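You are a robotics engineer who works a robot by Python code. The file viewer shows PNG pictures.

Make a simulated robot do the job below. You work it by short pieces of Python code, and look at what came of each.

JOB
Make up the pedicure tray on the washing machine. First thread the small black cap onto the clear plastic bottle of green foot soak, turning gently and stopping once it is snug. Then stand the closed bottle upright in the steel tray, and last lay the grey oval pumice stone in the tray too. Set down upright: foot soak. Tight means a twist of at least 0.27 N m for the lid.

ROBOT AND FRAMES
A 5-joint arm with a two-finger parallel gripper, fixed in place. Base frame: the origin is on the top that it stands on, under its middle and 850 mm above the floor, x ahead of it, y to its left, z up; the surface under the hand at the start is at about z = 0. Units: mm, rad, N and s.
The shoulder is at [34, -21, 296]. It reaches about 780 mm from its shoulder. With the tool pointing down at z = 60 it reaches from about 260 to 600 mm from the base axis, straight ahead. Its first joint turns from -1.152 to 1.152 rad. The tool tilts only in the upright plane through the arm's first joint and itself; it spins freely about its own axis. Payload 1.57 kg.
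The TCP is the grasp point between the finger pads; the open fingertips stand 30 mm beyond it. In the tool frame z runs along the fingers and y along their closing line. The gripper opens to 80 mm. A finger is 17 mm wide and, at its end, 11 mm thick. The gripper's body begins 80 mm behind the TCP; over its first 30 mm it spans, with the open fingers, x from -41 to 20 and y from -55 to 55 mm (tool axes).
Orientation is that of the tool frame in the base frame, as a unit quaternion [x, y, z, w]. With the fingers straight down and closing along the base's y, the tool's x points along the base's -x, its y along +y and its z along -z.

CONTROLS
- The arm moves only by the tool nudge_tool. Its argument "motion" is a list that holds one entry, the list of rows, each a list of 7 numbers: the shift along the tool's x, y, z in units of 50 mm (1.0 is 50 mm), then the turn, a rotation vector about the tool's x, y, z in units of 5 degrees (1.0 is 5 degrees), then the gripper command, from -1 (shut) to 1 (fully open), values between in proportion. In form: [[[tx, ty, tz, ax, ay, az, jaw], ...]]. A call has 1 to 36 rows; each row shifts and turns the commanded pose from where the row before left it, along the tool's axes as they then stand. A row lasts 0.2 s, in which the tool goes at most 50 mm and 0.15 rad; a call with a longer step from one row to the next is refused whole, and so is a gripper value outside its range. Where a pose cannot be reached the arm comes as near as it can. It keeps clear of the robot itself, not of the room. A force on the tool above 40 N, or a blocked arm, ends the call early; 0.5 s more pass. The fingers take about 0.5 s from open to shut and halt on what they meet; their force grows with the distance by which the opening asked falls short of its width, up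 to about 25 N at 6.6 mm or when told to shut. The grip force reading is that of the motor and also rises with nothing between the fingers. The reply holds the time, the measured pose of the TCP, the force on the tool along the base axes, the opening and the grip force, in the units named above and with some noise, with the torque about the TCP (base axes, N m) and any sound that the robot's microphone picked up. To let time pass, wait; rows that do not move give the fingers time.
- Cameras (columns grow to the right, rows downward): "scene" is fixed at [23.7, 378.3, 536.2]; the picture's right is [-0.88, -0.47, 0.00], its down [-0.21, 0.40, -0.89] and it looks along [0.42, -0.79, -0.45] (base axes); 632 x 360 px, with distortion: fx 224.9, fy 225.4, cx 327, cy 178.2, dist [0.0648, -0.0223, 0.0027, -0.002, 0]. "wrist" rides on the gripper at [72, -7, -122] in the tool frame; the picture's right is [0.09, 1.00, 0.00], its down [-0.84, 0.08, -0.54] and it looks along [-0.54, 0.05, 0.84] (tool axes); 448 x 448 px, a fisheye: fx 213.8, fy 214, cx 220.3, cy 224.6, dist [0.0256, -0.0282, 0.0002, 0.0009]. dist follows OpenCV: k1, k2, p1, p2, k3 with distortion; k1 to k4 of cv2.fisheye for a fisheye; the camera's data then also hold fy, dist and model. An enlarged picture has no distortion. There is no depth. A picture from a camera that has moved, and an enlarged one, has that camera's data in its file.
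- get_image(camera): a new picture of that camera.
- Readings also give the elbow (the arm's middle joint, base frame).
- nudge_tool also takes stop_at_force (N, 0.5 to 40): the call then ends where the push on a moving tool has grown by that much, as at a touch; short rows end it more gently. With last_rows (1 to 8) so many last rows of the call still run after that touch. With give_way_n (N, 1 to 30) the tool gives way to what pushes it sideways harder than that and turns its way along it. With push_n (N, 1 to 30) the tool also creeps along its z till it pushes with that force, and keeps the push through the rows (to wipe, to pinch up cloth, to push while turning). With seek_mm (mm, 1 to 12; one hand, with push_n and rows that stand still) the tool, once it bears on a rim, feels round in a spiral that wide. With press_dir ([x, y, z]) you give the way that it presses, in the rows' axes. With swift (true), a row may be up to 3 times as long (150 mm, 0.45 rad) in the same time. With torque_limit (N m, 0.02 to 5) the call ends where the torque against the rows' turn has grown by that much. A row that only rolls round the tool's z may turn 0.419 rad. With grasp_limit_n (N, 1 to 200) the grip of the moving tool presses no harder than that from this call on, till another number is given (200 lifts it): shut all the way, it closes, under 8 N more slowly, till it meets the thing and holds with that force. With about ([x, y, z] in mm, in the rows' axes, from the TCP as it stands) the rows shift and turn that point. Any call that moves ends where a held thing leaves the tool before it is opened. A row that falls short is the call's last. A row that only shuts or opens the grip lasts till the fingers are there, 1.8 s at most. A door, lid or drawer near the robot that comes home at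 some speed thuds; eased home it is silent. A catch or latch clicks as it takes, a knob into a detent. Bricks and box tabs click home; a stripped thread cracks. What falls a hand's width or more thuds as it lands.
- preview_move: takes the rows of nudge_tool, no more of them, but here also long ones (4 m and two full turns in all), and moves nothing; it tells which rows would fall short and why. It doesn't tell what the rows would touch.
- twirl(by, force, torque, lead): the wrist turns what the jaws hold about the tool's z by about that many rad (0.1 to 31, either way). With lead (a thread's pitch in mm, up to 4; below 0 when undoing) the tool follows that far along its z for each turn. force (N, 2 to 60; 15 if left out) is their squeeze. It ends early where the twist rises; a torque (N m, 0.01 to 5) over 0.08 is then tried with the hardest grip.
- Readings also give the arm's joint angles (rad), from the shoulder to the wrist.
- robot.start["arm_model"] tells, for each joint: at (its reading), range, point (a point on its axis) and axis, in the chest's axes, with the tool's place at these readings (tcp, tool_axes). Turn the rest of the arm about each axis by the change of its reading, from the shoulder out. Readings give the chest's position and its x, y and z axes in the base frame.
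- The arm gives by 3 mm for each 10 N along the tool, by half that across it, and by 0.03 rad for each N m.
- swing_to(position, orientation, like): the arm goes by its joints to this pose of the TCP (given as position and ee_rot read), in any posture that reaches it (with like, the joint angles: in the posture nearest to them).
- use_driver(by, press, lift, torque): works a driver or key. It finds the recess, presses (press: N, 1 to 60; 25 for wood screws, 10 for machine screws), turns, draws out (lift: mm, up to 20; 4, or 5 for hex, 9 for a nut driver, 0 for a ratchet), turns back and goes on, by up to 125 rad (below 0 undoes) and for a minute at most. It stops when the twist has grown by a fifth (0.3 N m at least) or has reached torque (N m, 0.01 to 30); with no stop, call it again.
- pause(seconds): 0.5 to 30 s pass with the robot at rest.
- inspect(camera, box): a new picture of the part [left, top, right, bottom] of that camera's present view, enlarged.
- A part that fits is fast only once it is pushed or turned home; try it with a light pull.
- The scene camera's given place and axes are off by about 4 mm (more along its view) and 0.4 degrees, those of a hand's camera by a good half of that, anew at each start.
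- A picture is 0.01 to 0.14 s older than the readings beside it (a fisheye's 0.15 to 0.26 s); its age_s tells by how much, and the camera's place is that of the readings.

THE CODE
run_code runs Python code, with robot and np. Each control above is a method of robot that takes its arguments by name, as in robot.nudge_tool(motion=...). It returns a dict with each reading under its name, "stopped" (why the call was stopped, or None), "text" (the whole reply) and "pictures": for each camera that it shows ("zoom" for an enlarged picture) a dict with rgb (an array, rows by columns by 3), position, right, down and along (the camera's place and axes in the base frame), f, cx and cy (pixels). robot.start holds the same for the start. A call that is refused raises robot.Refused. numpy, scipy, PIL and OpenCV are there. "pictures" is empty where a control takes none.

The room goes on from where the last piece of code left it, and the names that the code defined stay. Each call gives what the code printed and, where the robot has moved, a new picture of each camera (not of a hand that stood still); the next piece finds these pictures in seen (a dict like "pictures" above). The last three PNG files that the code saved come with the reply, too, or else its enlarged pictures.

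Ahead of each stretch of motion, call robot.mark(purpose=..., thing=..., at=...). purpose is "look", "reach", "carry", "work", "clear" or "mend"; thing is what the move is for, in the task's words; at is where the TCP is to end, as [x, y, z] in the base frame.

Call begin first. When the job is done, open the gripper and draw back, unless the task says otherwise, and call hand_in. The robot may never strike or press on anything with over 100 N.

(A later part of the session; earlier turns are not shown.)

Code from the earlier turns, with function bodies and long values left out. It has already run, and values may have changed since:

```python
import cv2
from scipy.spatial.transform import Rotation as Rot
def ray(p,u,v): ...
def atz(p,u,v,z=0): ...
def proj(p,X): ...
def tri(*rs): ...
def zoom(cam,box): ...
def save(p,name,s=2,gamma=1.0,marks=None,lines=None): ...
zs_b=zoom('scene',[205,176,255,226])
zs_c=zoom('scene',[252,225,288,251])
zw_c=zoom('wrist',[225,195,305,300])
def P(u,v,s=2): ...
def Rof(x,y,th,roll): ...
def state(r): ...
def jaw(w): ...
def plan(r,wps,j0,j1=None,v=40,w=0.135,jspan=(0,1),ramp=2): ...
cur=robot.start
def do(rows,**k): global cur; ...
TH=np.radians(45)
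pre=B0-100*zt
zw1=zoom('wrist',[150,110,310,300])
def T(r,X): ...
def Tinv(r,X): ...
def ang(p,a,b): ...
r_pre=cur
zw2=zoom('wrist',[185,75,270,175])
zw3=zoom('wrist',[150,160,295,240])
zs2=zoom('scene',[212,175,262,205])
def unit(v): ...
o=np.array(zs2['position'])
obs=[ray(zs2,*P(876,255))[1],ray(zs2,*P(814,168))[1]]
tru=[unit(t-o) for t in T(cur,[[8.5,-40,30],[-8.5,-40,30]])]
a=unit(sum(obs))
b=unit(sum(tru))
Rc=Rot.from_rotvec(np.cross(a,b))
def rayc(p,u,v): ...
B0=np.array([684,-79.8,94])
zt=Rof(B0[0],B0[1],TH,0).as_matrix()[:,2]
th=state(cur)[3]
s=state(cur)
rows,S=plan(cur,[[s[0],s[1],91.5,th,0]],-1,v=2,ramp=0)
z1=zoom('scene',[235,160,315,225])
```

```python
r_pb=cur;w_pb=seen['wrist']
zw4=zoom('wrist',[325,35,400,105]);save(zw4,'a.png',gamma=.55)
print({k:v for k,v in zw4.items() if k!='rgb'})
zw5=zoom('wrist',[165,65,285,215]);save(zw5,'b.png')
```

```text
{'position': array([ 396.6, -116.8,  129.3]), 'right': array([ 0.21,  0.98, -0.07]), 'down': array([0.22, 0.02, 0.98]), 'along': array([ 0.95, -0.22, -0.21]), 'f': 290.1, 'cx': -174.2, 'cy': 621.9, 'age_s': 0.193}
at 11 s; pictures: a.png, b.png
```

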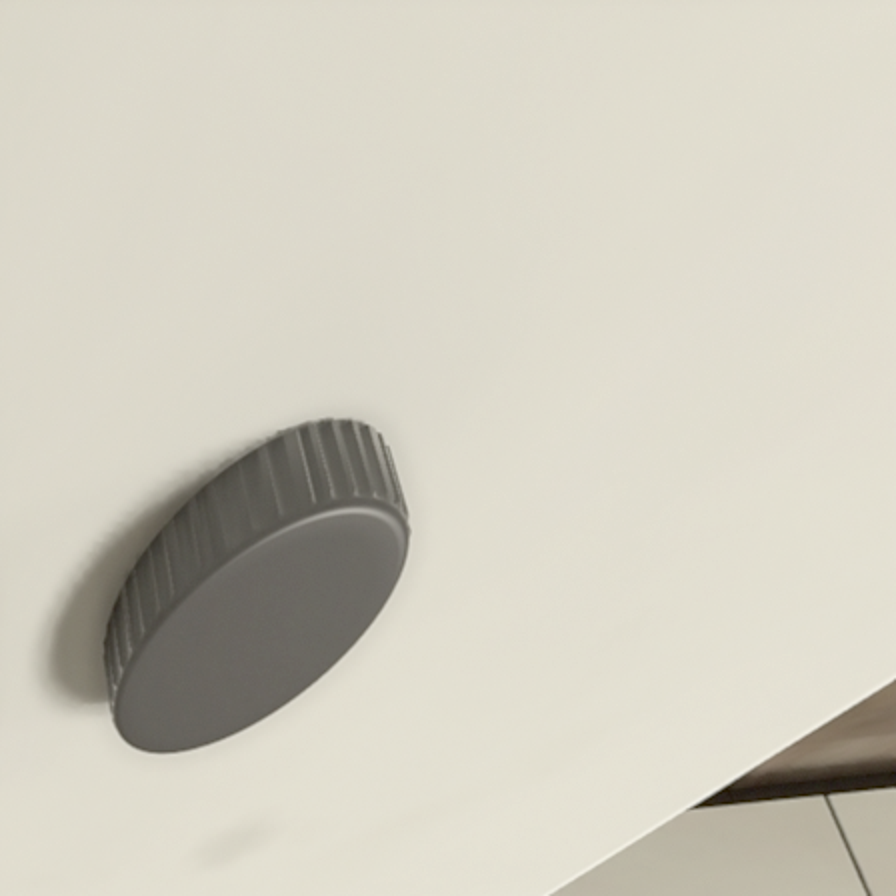

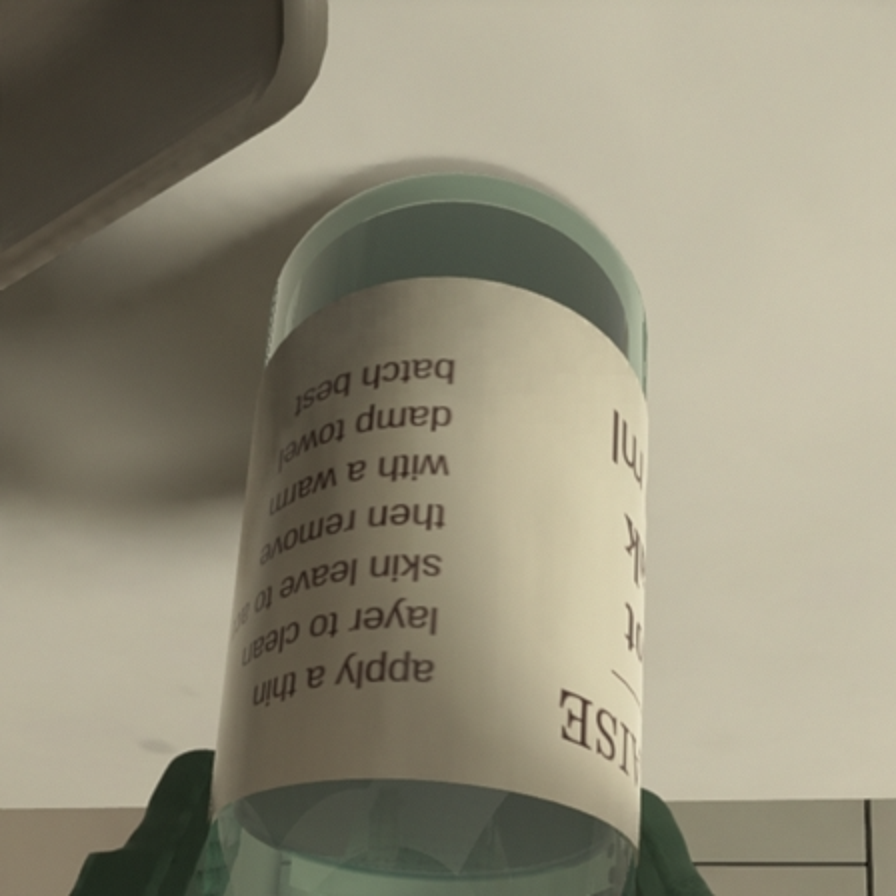

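```python
from scipy.optimize import least_squares
from scipy.spatial import ConvexHull
A_=np.linspace(0,2*np.pi,120,endpoint=False)
def circ(x,y,z,r): return np.stack([x+r*np.cos(A_),y+r*np.sin(A_),z+0*A_],1)
def hulld(p,X,pts):
    h=ConvexHull(proj(p,X));return (pts@h.equations[:,:2].T+h.equations[:,2]).max(1)
def blob(p,seed,thr):
    g=cv2.GaussianBlur(p['rgb'].astype(np.float32).mean(2),(0,0),.7)
    n,l=cv2.connectedComponents((g<thr).astype(np.uint8))
    m=(l==l[int(seed[1]),int(seed[0])]).astype(np.uint8)
    return max(cv2.findContours(m,cv2.RETR_EXTERNAL,cv2.CHAIN_APPROX_NONE)[0],key=len)[:,0].astype(float)
capts4=np.array([P(*a) for a in [(330,419),(365,424),(388,445),(408,510),(409,545),(392,592),(350,650),(290,705),(225,741),(165,753),(130,744),(113,718),(104,650),(115,602),(150,543),(200,489),(270,437)]])
def capm(q): return np.r_[circ(q[0],q[1],0,q[2]),circ(q[0],q[1],q[3]-.8,q[2]),circ(q[0],q[1],q[3],q[2]-.8)]
f=least_squares(lambda q:hulld(zw4,capm(q),capts4),[478,-54,15,14]);print(f.x,f.fun)
print(tri(ray(zw4,*P(252,640)),ray(zw_c,*P(444,210)),rayc(zs_c,*P(607,316))))
print('spot',tri(ray(zw4,*P(234,842)),ray(zw_c,*P(505,337)),rayc(zs_c,*P(88,436))))
```

```text
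[481.16 -48.72  15.86  15.61] [-0.18 -1.13  0.49  1.21 -0.99 -0.95 -0.06  1.26  1.13 -0.32 -0.96  0.1
  0.39 -0.15 -0.11  0.05  1.2 ]
(array([481.22, -50.06,  14.19]), [np.float64(2.156963260236078), np.float64(2.568474001441717), np.float64(0.9516292191745142)])
spot (array([536.63, -15.21,  -1.32]), [np.float64(1.7259906424424292), np.float64(1.90895854505738), np.float64(0.6909221389904796)])
at 11 s; pictures: none, as the robot has not moved
```

```python
def box(x0,x1,y0,y1,z0,z1,st=4):
    g=np.meshgrid(*[np.linspace(a,b,max(2,int((b-a)/st)+1)) for a,b in ((x0,x1),(y0,y1),(z0,z1))]);return np.stack([a.ravel() for a in g],1)
def hand(w):
    h=w/2
    return np.r_[box(-8.5,8.5,h,h+14,-80,30),box(-8.5,8.5,-h-14,-h,-80,30),box(-41,20,-55,55,-125,-80),box(-33,33,-33,33,-160,-125),box(58,98,-22,8,-150,-112),box(30,70,-12,0,-155,-130)]
def botd(X,b):
    rr=np.hypot(X[:,0]-b[0],X[:,1]-b[1])
    zz=np.linspace(0,164,42);pr=np.interp(zz,[0,118,145,164],[30,30,16,16])
    return np.min(np.hypot(np.maximum(rr[:,None]-pr,0),X[:,2:3]-zz))
def clear(rows,S,b):
    return np.array([botd(s[:3]+Rof(s[0],s[1],s[3],s[4]).apply(hand(max(0,(r[6]+1)*40))),b) for r,s in zip(rows,S)])
B1=np.array([529,-148.]);s=state(cur);zt=Rof(s[0],s[1],s[3],0).as_matrix()[:,2]
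back=s[:3]-95*zt
rows1,S1=plan(cur,[[*back,s[3]-.08,0]],1,v=30);print(clear(rows1,S1,B1),S1[-1])
fake=lambda s:dict(position=s[:3],ee_rot=Rof(s[0],s[1],s[3],s[4]).as_quat())
rows2,S2=plan(fake(S1[-1]),[[462,-75,152,.35,-.35],[481,-49,75,0,-.75]],1,jaw(52),v=30);print(clear(rows2,S2,B1))
rows3,S3=plan(fake(S2[-1]),[[481,-49,33,0,-.75]],jaw(52),v=20);print(clear(rows3,S3,B1))
```

```text
[ 9.8   9.83 10.26 18.79 29.71 35.69] [ 464.98 -129.91  161.03    0.71    0.  ]
[32.65 28.66 26.08 23.76 23.06 23.85 26.01 31.39 35.93 37.7  36.93]
[35.29 30.96 24.96 22.98 22.94]
at 11 s; pictures: none, as the robot has not moved
```

```python
robot.mark(purpose='clear',thing='bottle of green foot soak',at=list(map(float,back)))
do([[0,0,0,0,0,0,1]]+rows1)
r_back=cur
zw6=zoom('wrist',[180,170,265,255]);save(zw6,'a.png')
zw7=zoom('wrist',[180,75,275,175]);save(zw7,'b.png')
```

```text
clock: 12.8
position: [465.1, -131.1, 160.4]
ee_rot: [0.129, 0.928, -0.047, 0.346]
force: [0.2, 0.3, -0.5]
ft_torque: [-0.03, 0.02, 0.02]
gripper_width: 80.2
grasp_force: 0.1
joint angles: [0.274, 0.257, 0.0, 2.182, 0.0, -0.012, 0.002]
elbow: [124.0, -34.4, 539.1]
joints allow a turn about the tool's z of: [2.967, -2.967]
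chest position: [-0.2, -0.4, 296.5]
chest axes: [[1.0, 0.0, 0.0], [0.0, 1.0, 0.0], [0.0, 0.0, 1.0]]
state [ 465.1  -131.1   160.4     0.71    0.  ]
at 13 s; pictures: scene, wrist, a.png, b.png
```

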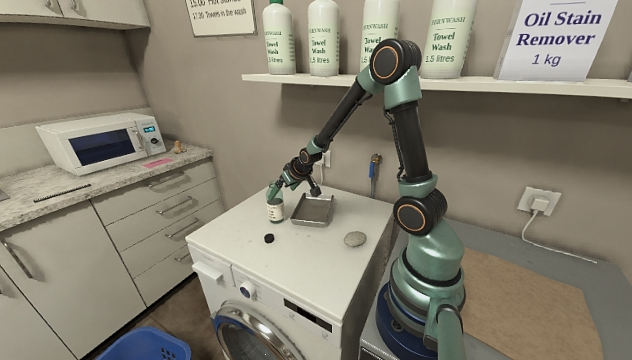

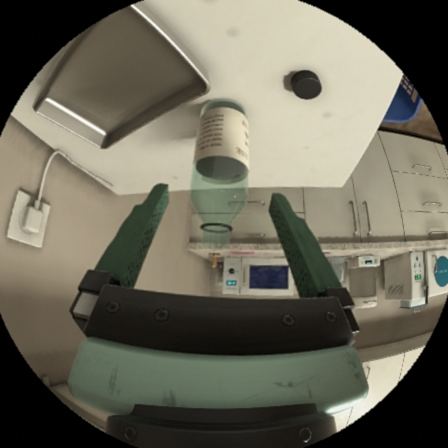

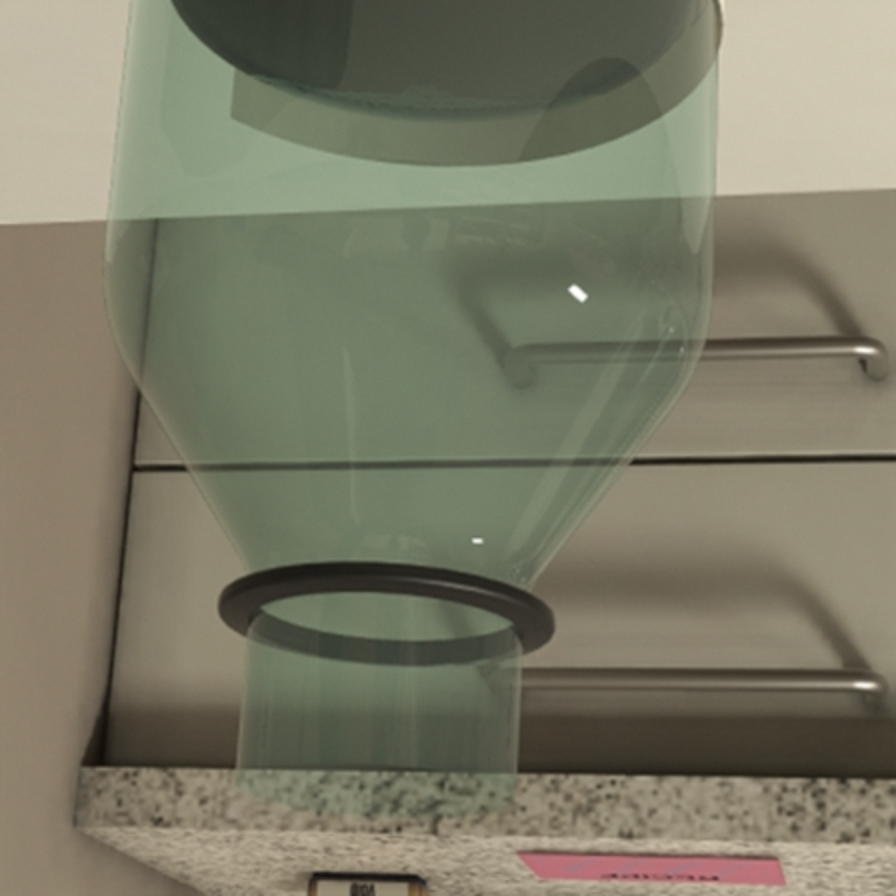

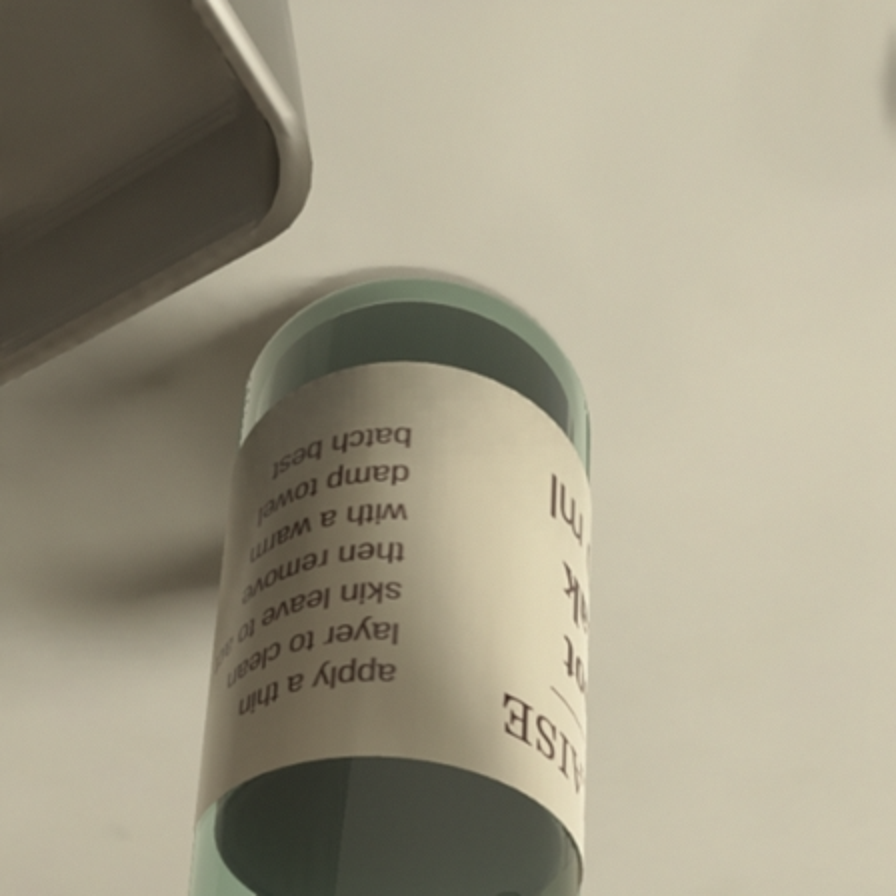

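```python
w_back=seen['wrist']
zw_tray=zoom('wrist',[25,5,220,160])
zw8=zoom('wrist',[275,55,335,115])
robot.mark(purpose='reach',thing='small black cap',at=[481,-49,33])
rows2,S2=plan(cur,[[462,-75,152,.35,-.35],[481,-49,62,0,-.75]],1,jaw(52),v=30);print(clear(rows2,S2,B1).min())
do(rows2)
r_pc=cur
zw9=zoom('wrist',[165,140,280,235]);save(zw9,'a.png',gamma=.6)
zs3=zoom('scene',[245,205,295,252]);save(zs3,'b.png',gamma=.7)
```

```text
23.00036405089246
clock: 15.4
position: [479.4, -48.3, 62.8]
ee_rot: [-0.319, 0.948, 0.0, 0.001]
force: [0.2, -1.1, -0.1]
ft_torque: [-0.01, 0.03, 0.01]
gripper_width: 51.8
grasp_force: 0.1
joint angles: [0.099, 0.792, 0.0, 1.501, 0.0, 0.845, -0.752]
elbow: [240.7, -24.8, 460.4]
joints allow a turn about the tool's z of: [3.665, -2.269]
chest position: [-0.2, -0.4, 296.5]
chest axes: [[1.0, 0.0, 0.0], [0.0, 1.0, 0.0], [0.0, 0.0, 1.0]]
state [479.4  -48.3   62.8    0.    -0.75]
at 15 s; pictures: scene, wrist, a.png, b.png
```

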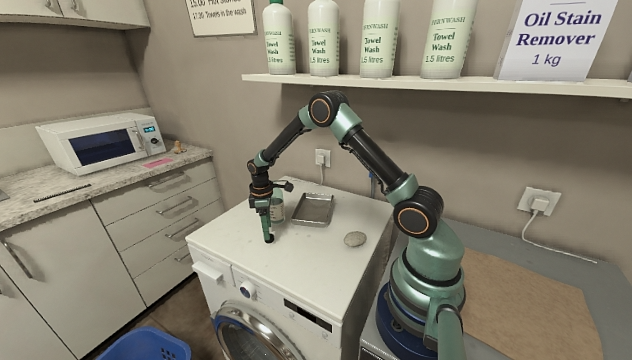

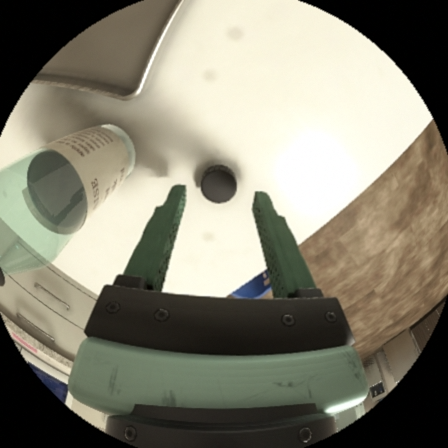

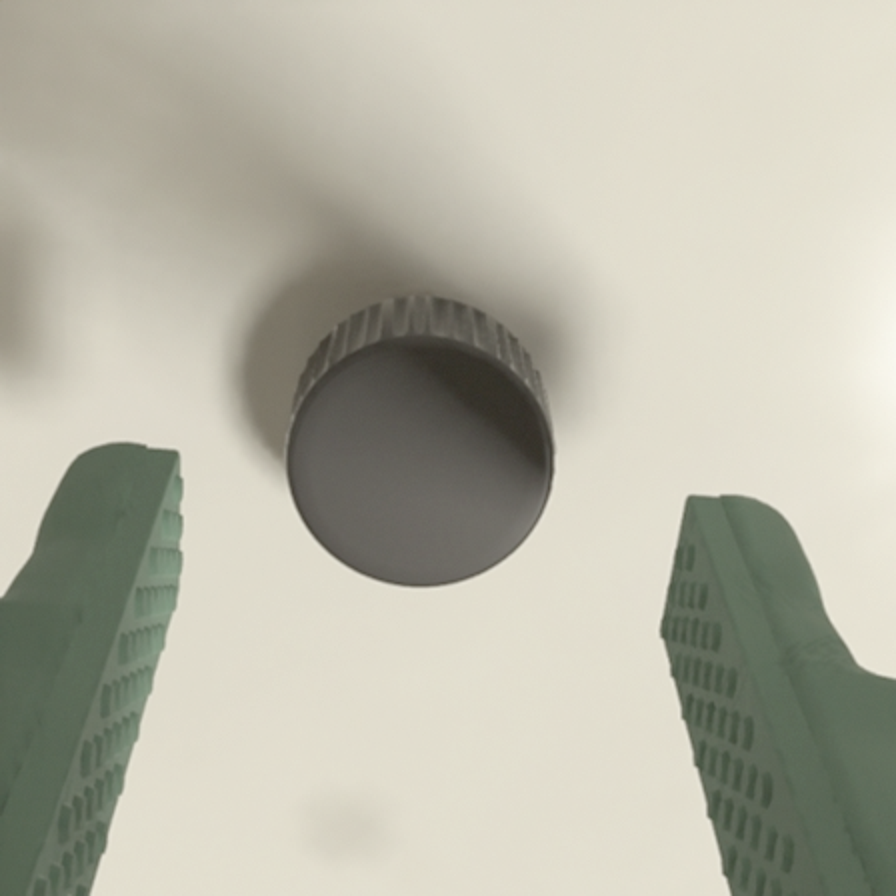

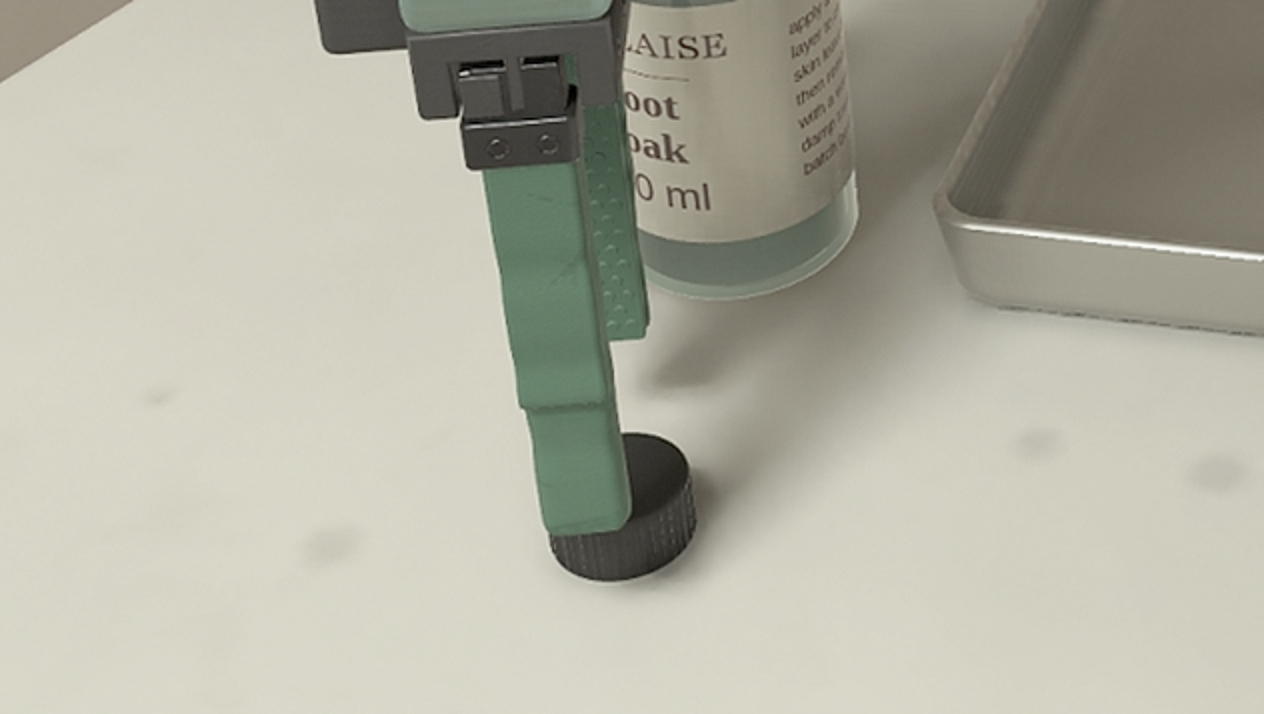

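```python
w_pc=seen['wrist']
h=51.8/2
tp=T(cur,[[8.5,-h,30],[-8.5,-h,30],[8.5,h,30],[-8.5,h,30]])
print(proj(zw9,tp)*2+.5)
print(proj(zs3,np.r_[tp,T(cur,[[8.5,h+9,30],[-8.5,h+9,30]])])*2+.5)
c9=np.array([P(*a) for a in [(420,294),(470,305),(510,332),(540,378),(554,460),(545,507),(515,550),(470,578),(420,587),(370,578),(325,550),(295,507),(286,455),(298,380),(330,331),(370,305)]])
f=least_squares(lambda q:hulld(zw9,capm(q),c9),[478,-54,15,14]);print(f.x,f.fun,Tinv(cur,[*f.x[:2],f.x[3]]))
cs=np.array([P(*a) for a in [(630,232),(690,243),(728,272),(742,315),(751,385),(742,425),(705,465),(650,491),(595,499),(540,491),(498,460),(482,410),(475,345),(490,300),(525,265),(575,240)]])
f2=least_squares(lambda q:hulld(zs_c,capm(q),cs),[478,-54,15,14]);print(f2.x,f2.fun)
zw10=zoom('wrist',[0,110,150,300]);save(zw10,'a.png')
```

```text
[[202.72 436.76]
 [200.59 582.  ]
 [693.47 480.23]
 [665.18 620.97]]
[[629.62 354.72]
 [552.09 362.27]
 [613.69 511.02]
 [531.26 519.55]
 [610.72 540.19]
 [527.37 548.91]]
[481.31 -50.11  15.83  15.68] [ 0.42 -0.1  -0.38 -0.01  0.06  0.07  0.02  0.09  0.08  0.08 -0.09 -0.27
 -0.48  0.79 -0.06 -0.16] [-0.34 -2.56 47.13]
[478.62 -55.72  15.92  15.13] [ 0.29 -0.29 -0.86  0.3   0.11  0.13  0.39  0.2  -0.26 -0.21 -0.42  1.16
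 -0.45 -0.79  0.17  0.78]
at 15 s; pictures: a.png
```

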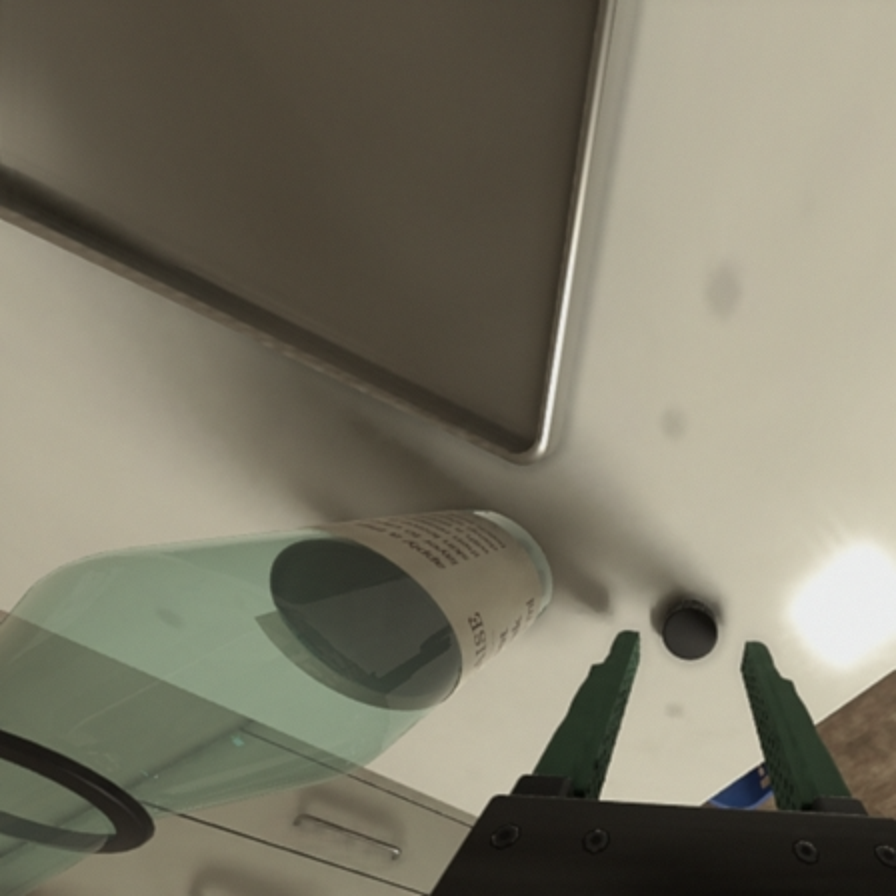

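```python
L=[(robot.start,robot.start['pictures']['wrist']),(r_pre,zw1),(r_pb,zw4),(r_back,zw6),(r_pc,zw9)]
def camR(p): return Rot.from_matrix(np.stack([p['right'],p['down'],p['along']],1))
cp=[];cR=[]
np.set_printoptions(precision=4)
for r,p in L:
    cp.append(Tinv(r,p['position']));cR.append((Rot.from_quat(r['ee_rot']).inv()*camR(p)).as_rotvec());print(cp[-1],cR[-1])
print(zw9['position'],w_pc['position'],zw10['position'],r_pc['pictures'].get('wrist',{}).get('position'))
for i in range(3):
    g=robot.get_image(camera='wrist');print(g['text'],g['pictures']['wrist']['position'],g['pictures']['wrist']['along'])
am=robot.start['arm_model']
def fk(q):
    p=np.array(am['tcp']);R=Rot.from_matrix(np.array(am['tool_axes']).T)
    for i in range(6,-1,-1):
        ax=np.array(am['axis'][i])
        if not ax.any():continue
        Q=Rot.from_rotvec(ax*(q[i]-am['at'][i]));o=np.array(am['point'][i]);p=o+Q.apply(p-o);R=Q*R
    return p+np.array([-0.2,-0.4,296.5]),R
for r,p in L: print(fk(r['joint angles'])[0],r['position'])
np.set_printoptions(precision=2)
```

```text
[  72.2468   -6.4468 -123.3431] [-0.4652 -0.4228  1.4355]
[  71.0761   -6.77   -119.8937] [-0.4642 -0.4229  1.4343]
[  71.3317   -5.822  -122.0854] [-0.4631 -0.4226  1.4372]
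[  72.1993   -4.941  -122.4221] [-0.4625 -0.4226  1.4346]
[  71.7142   -7.8685 -122.1311] [-0.4656 -0.4255  1.4325]
[426.8 -98.  184.8] [426.8 -98.  184.8] [426.8 -98.  184.8] None
taken [426.8 -98.  184.8] [ 0.4035  0.3684 -0.8375]
taken [426.8 -98.  184.8] [ 0.4035  0.3684 -0.8375]
taken [426.8 -98.  184.8] [ 0.4035  0.3684 -0.8375]
[ 297.5332 -185.8474  327.5579] [297.2, -185.7, 326.3]
[612.7264 -75.5134 167.3734] [612.7, -74.6, 167.4]
[ 530.3732 -149.4941   95.6221] [530.1, -148.1, 94.3]
[ 464.8271 -131.0751  161.7758] [465.1, -131.1, 160.4]
[480.9844 -48.2187  63.5015] [479.4, -48.3, 62.8]
at 15 s; pictures: none, as the robot has not moved
```

```python
CP=np.mean(cp,0);CR=Rot.from_rotvec(np.mean(cR,0))
def toolof(p):
    R=camR(p)*CR.inv();return dict(position=np.array(p['position'])-R.apply(CP),ee_rot=R.as_quat())
np.set_printoptions(precision=4)
tg=[None,pre,None,back,[481,-49,62]]
for (r,p),t in zip(L,tg): print(state(toolof(p)),state(r),t)
np.set_printoptions(precision=2)
for p,h in ((zw9,25.95),(zw1,40.1),(zw3,40.1),(zw_c,40.1)):
    print((proj(p,T(toolof(p),[[8.5,-h,30],[-8.5,-h,30],[8.5,h,30],[-8.5,h,30]]))*2+.5).ravel())
```

```text
[ 296.7053 -185.6652  327.6957   -0.001    -0.5587] [ 297.2    -185.7     326.3      -0.0006   -0.5585] None
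[614.5529 -75.1704 166.346    0.7809   0.001 ] [612.7    -74.6    167.4      0.7811   0.0019] [612.8181 -75.3686 165.7107]
[ 530.3633 -147.7203   94.4769    0.7906    0.0017] [ 530.1    -148.1      94.3       0.7919   -0.001 ] None
[ 464.7758 -129.598   160.2336    0.7121    0.0037] [ 465.1    -131.1     160.4       0.7135    0.0019] [ 464.9801 -129.9067  161.0338]
[480.541  -49.298   63.1392   0.0043  -0.7531] [479.4    -48.3     62.8      0.0018  -0.7496] [481, -49, 62]
[187.07 440.52 186.   585.88 679.49 483.11 652.23 624.02]
[180.75 377.63 184.36 460.85 612.73 415.03 593.36 494.35]
[129.72 353.23 134.82 470.41 737.95 405.9  710.68 517.58]
[-349.47  -92.28 -342.54   67.22  478.51  -20.63  441.39  131.39]
at 15 s; pictures: none, as the robot has not moved
```

```python
uv=proj(zs3,[478.62,-55.72,15.13])[0]+np.array([-17,15])/2
X=atz(zs3,*uv,15.4);print(X,Tinv(cur,X))
tc=toolof(zw9);print(Tinv(tc,[481.31,-50.11,15.6]))
o1,d1=ray(zs3,*uv);o1=Tinv(cur,o1);d1=Rot.from_quat(cur['ee_rot']).inv().apply(d1)
uv=proj(zw9,[481.31,-50.11,15.68])[0]+np.array([0,-10])/2
o2,d2=ray(zw9,*uv);o2=Tinv(tc,o2);d2=Rot.from_quat(tc['ee_rot']).inv().apply(d2)
print('cap top in tool',tri((o1,d1),(o2,d2)))
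```

```text
[478.42 -49.96  15.4 ] [ 1.87 -0.7  47.4 ]
[ 0.09 -1.04 47.54]
cap top in tool (array([ 1.57, -1.09, 47.6 ]), [np.float64(0.26773546641404167), np.float64(0.2677354664140281)])
at 15 s; pictures: none, as the robot has not moved
```

```python
robot.mark(purpose='reach',thing='small black cap',at=[480.2,-51,33])
j=jaw(52)
rows=[[.6/50,-.5/50,8/50,0,0,0,j],[.7/50,-.6/50,12/50,0,0,0,j],[0,0,7/50,0,0,0,j],[0,0,3.2/50,0,0,0,j],[0,0,0,0,0,0,-1]]
do(rows,grasp_limit_n=25)
r_gc=cur
zw11=zoom('wrist',[175,165,265,250]);save(zw11,'a.png',gamma=.6)
zs4=zoom('scene',[250,222,290,252]);save(zs4,'b.png',gamma=.7)
print(state(toolof(zw11)))
```

```text
clock: 17.3
position: [479.1, -50.5, 33.6]
ee_rot: [-0.319, 0.948, 0.0, 0.002]
force: [0.9, -0.9, -0.2]
ft_torque: [0.03, 0.03, -0.01]
gripper_width: 30.4
grasp_force: 24.8
joint angles: [0.105, 0.862, 0.0, 1.497, 0.0, 0.778, -0.756]
elbow: [251.3, -26.1, 446.6]
joints allow a turn about the tool's z of: [3.665, -2.094]
chest position: [-0.2, -0.4, 296.5]
chest axes: [[1.0, 0.0, 0.0], [0.0, 1.0, 0.0], [0.0, 0.0, 1.0]]
state [479.1  -50.5   33.6    0.    -0.75]
[479.37 -51.9   32.69   0.    -0.76]
at 17 s; pictures: scene, wrist, a.png, b.png
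```

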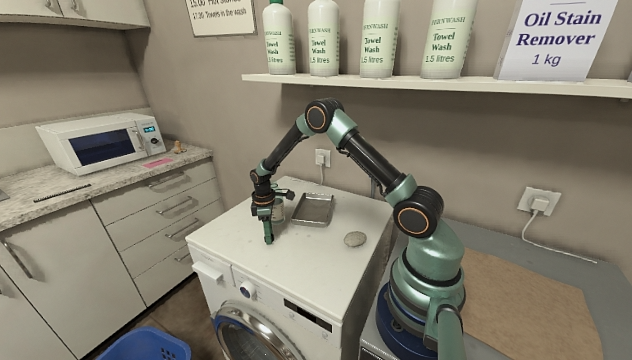

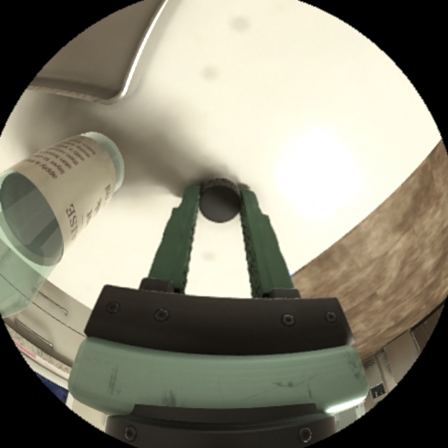

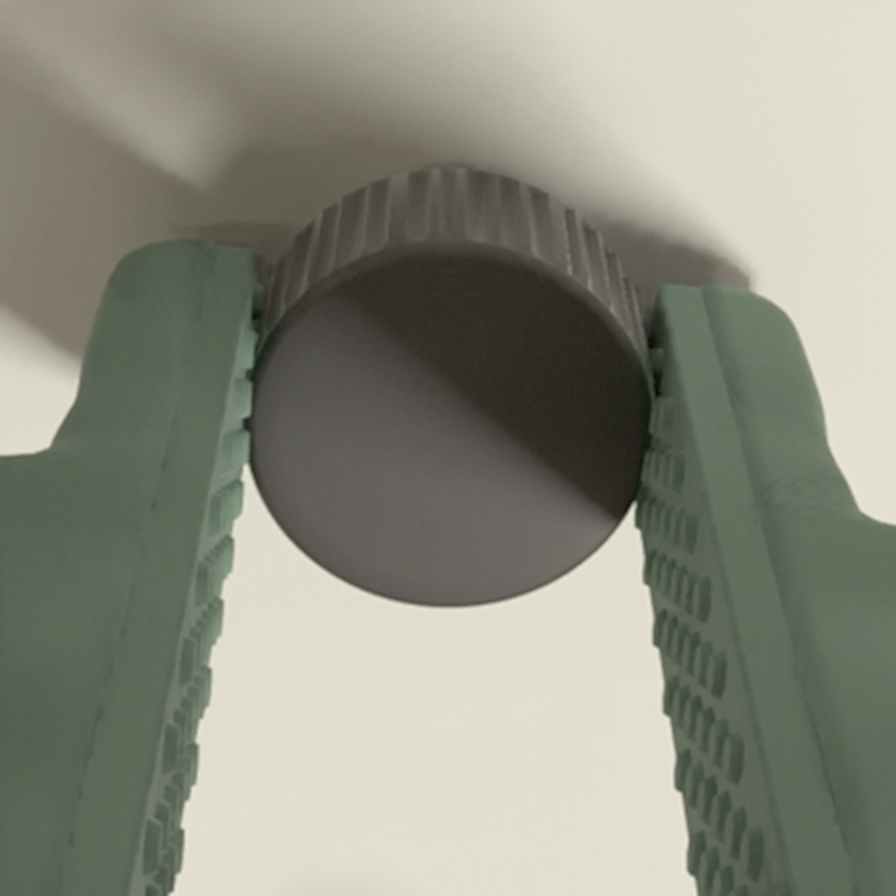

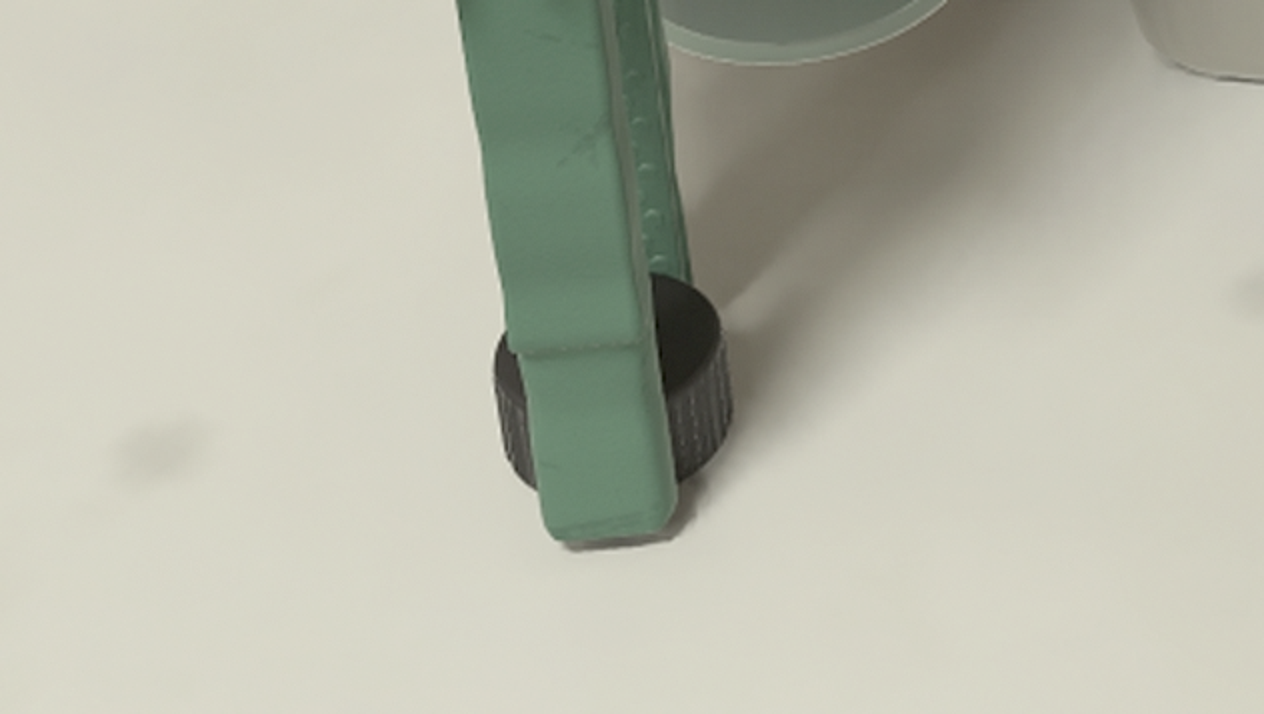

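```python
def torus(q,rt=1.2):
    return np.concatenate([circ(q[0],q[1],q[2]+rt*np.sin(a),q[3]-rt+rt*np.cos(a)) for a in np.linspace(-np.pi/2,np.pi/2,7)])
rg6=np.array([P(*a) for a in [(218,607),(228,586),(260,570),(320,562),(390,562),(460,570),(520,586),(548,607),(555,628),(546,646),(500,661),(420,665),(330,659),(260,644),(228,626)]])
rg10=np.array([P(*a) for a in [(0,730),(60,751),(110,780),(145,810),(154,830),(145,848),(115,853),(60,850),(0,836)]])
f=least_squares(lambda q:np.r_[hulld(zw6,torus(q),rg6),hulld(zw10,torus(q),rg10)*.7],[529,-148,146,15.8]);print(f.x,f.fun)
f=least_squares(lambda q:hulld(zw6,torus([*q,15.85]),rg6),[529,-148,146]);print(f.x)
rows,S=plan(cur,[[480,-53,90,0,-1.1],[490,-72,190,0,-1.9],[515,-120,219,0,-2.55],[529,-148,217,0,-2.9]],-1,v=35,w=.145)
print(len(rows),clear([r[:6]+[jaw(31)] for r in rows],S,B1))
print(robot.preview_move(motion=[rows])['text'])
```

```text
[ 523.17 -145.65  152.56   15.4 ] [ 0.6   0.56  0.45 -0.12  0.07  0.6   1.56  1.21  1.3   1.47 -0.99 -2.39
 -1.81 -0.58  0.08 -2.08 -1.57 -2.59 -3.61 -3.52  0.05 -0.06  0.82  1.28]
[ 527.05 -146.49  151.34]
16 [22.8  27.51 33.77 39.66 46.9  46.38 48.81 54.43 56.82 49.91 40.81 30.4
 25.35 24.69 23.79 23.  ]
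every row is in reach
at 17 s; pictures: scene, wrist
```

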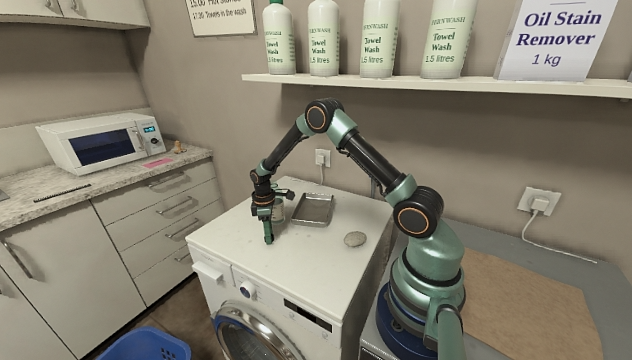

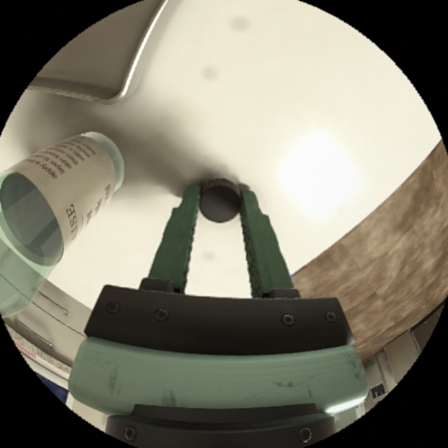

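```python
robot.mark(purpose='carry',thing='small black cap',at=[526,-146.5,192])
rows,S=plan(cur,[[480,-53,90,0,-1.1],[488,-72,195,0,-1.9],[512,-118,224,0,-2.55],[526,-146.5,222,0,-2.9]],-1,v=35,w=.145)
rows+=[[0,0,0,0,0,0,-1]]*2
do(rows)
r_h=cur
zw12=zoom('wrist',[175,140,265,230]);save(zw12,'a.png',gamma=.7)
zs5=zoom('scene',[250,158,296,196]);save(zs5,'b.png',gamma=.8)
print(state(toolof(zw12)))
```

```text
clock: 21.0
position: [529.3, -146.3, 220.7]
ee_rot: [0.968, -0.252, -0.002, 0.0]
force: [-0.6, 0.6, -0.4]
mean force: [-0.18, -0.31, 0.21]
ft_torque: [-0.03, 0.01, -0.02]
gripper_width: 30.4
grasp_force: 24.7
joint angles: [0.271, 0.826, 0.0, 0.88, 0.0, 1.44, -2.901]
elbow: [234.9, -66.0, 453.5]
joints allow a turn about the tool's z of: [5.76, 0.0]
chest position: [-0.2, -0.4, 296.5]
chest axes: [[1.0, 0.0, 0.0], [0.0, 1.0, 0.0], [0.0, 0.0, 1.0]]
state [ 529.3 -146.3  220.7   -0.    -2.9]
[ 528.8  -145.28  221.39   -0.     -2.9 ]
at 21 s; pictures: scene, wrist, a.png, b.png
```

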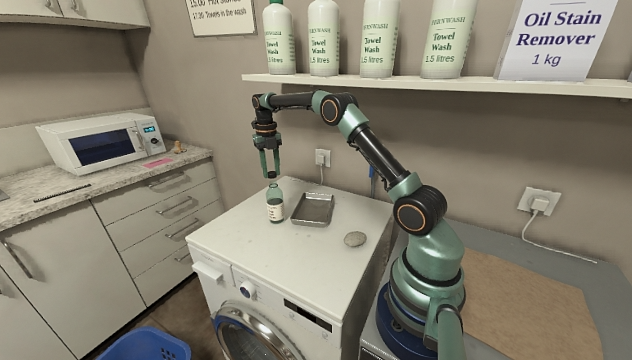

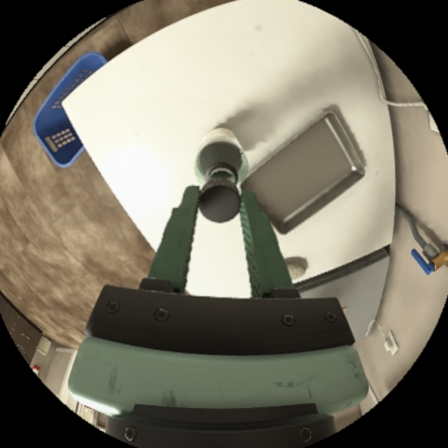

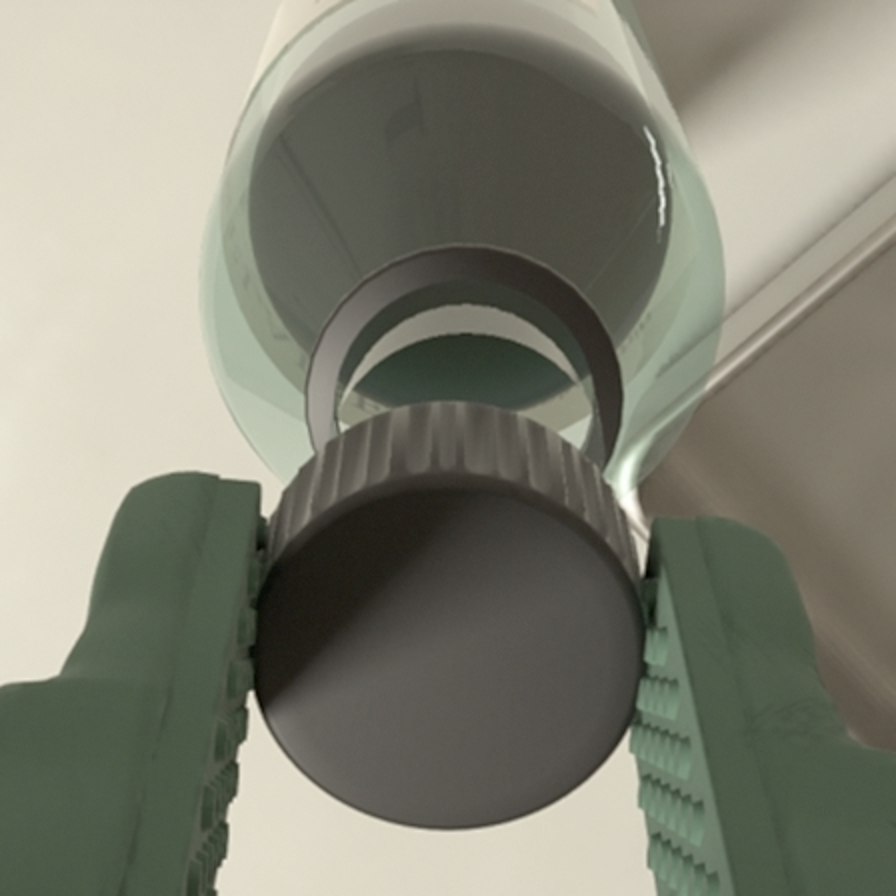

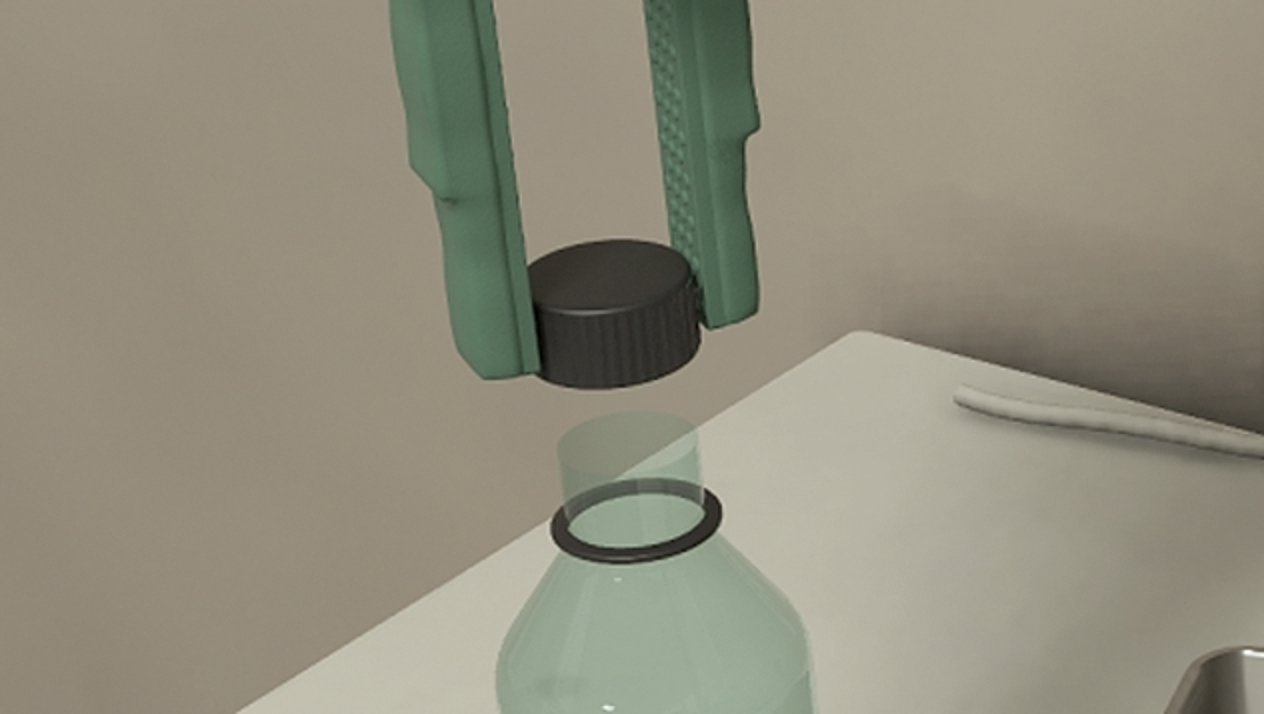

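```python
w_h=seen['wrist']
zw_tray2=zoom('wrist',[235,95,380,245])
from scipy.ndimage import map_coordinates
def refine(p,pts,c,rng=3):
    g=cv2.GaussianBlur(p['rgb'].astype(np.float32).mean(2),(0,0),.6);out=[]
    for a in pts:
        n=unit(a-c);t=np.arange(-rng,rng+.01,.1);v=map_coordinates(g,[a[1]+t*n[1],a[0]+t*n[0]],order=3)
        d=np.abs(np.gradient(v));out.append(a+n*t[d.argmax()])
    return np.array(out)
PP=lambda l:np.array([P(*a) for a in l])
cw=PP([(300,472),(340,436),(390,410),(450,401),(510,411),(560,436),(600,474),(615,752),(570,797),(510,823),(450,829),(390,822),(330,793),(285,747),(262,700)])
rw=PP([(311,442),(305,400),(313,350),(340,302),(390,260),(465,243),(530,257),(585,297),(615,350),(624,400),(617,445)])
cs=PP([(540,259),(575,245),(620,239),(660,244),(683,255),(699,350),(680,371),(640,384),(595,388),(560,385)])
rs=PP([(551,528),(558,545),(585,559),(625,563),(670,557),(705,541),(722,515),(714,497),(680,482),(640,479),(600,486),(560,510)])
cw=refine(zw12,cw,np.array(P(450,615)));rw=refine(zw12,rw,np.array(P(465,395)))
cs=refine(zs5,cs,np.array(P(614,314)),2);rs=refine(zs5,rs,np.array(P(637,521)),2)
def capat(c,r=15.85,h=15.4): return capm([0,0,r,h])+c
def res(q):
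    c1=q[:3];c2=np.r_[q[3:5],q[2]];d=q[5:8]
    return np.r_[hulld(zw12,capat(c1,q[9]),cw),hulld(zw12,torus([*(c1+d),q[8]]),rw),hulld(zs5,capat(c2,q[9]),cs),hulld(zs5,torus([*(c2+d),q[8]]),rs),(q[2]-188.6)*1]
def res(q):
    c1=q[:3];c2=c1+q[3]*zs5['right']+q[4]*zs5['down'];d=q[5:8]
    return np.r_[hulld(zw12,capat(c1,q[9]),cw),hulld(zw12,torus([*(c1+d),q[8]]),rw),hulld(zs5,capat(c2,q[9]),cs),hulld(zs5,torus([*(c2+d),q[8]]),rs),(q[2]-188.6)*1]
f=least_squares(res,[528,-146,188.6,0,0,0,0,-38,15.8,15.8],loss='soft_l1',f_scale=.5);print(f.x,f.fun)
dd=f.x[5:8];c2=f.x[:3]+f.x[3]*zs5['right']+f.x[4]*zs5['down']
print('neck top rel cap bottom',tri(ray(zs5,*P(627,445)),(c2+dd,np.array([0,0,1.])))[0]-c2)
print('tool',Rot.from_quat(cur['ee_rot']).inv().apply(dd))
```

```text
[ 527.63 -144.77  188.67    6.99   -0.99    0.9    -2.04  -36.76   15.88
   15.85] [ 0.01 -4.38  1.5   0.23  0.82 -0.15 -3.57 -0.39 -0.16  0.21  0.34  0.19
  0.07 -0.14 -0.35  0.75  0.45 -1.51 -1.5   0.53  0.02  0.16 -0.05  0.1
  0.25 -0.1  -0.18  0.06  0.34  0.31  0.51 -0.23  0.12  0.39  0.31 -0.03
  0.09 -0.12 -0.14 -0.1  -0.19  0.   -0.39 -0.09 -0.19 -0.19 -0.41  0.01
  0.07]
neck top rel cap bottom [  0.93  -2.02 -20.83]
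tool [ 1.93  1.31 36.76]
at 21 s; pictures: 053_zoom.png
```

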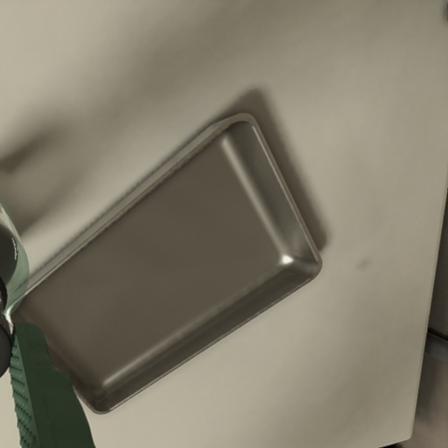

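```python
Rcur=Rot.from_quat(cur['ee_rot'])
d=Rcur.inv().apply([0.9,-2.0,-18])
rows=[[*map(float,d*k/50),0,0,0,-1] for k in (.35,.4,.25)]+[[0,0,0,0,0,0,-1]]
do(rows)
zw13=zoom('wrist',[175,140,265,230]);save(zw13,'a.png',gamma=.7)
zs6=zoom('scene',[250,158,296,196]);save(zs6,'b.png',gamma=.8)
print(state(toolof(zw13)), zw13['position']-zw12['position'])
```

```text
clock: 22.1
position: [529.2, -147.9, 202.1]
ee_rot: [0.967, -0.253, -0.002, 0.001]
force: [-1.1, 0.7, 0.1]
ft_torque: [-0.01, -0.03, -0.01]
gripper_width: 30.4
grasp_force: 24.6
joint angles: [0.274, 0.843, 0.0, 0.913, 0.0, 1.389, -2.901]
elbow: [237.3, -63.4, 448.7]
joints allow a turn about the tool's z of: [5.76, 0.0]
chest position: [-0.2, -0.4, 296.5]
chest axes: [[1.0, 0.0, 0.0], [0.0, 1.0, 0.0], [0.0, 0.0, 1.0]]
state [ 529.2 -147.9  202.1   -0.    -2.9]
[ 529.73 -148.23  202.     -0.     -2.9 ] [  1.1  -3.  -19.5]
at 22 s; pictures: scene, wrist, a.png, b.png
```

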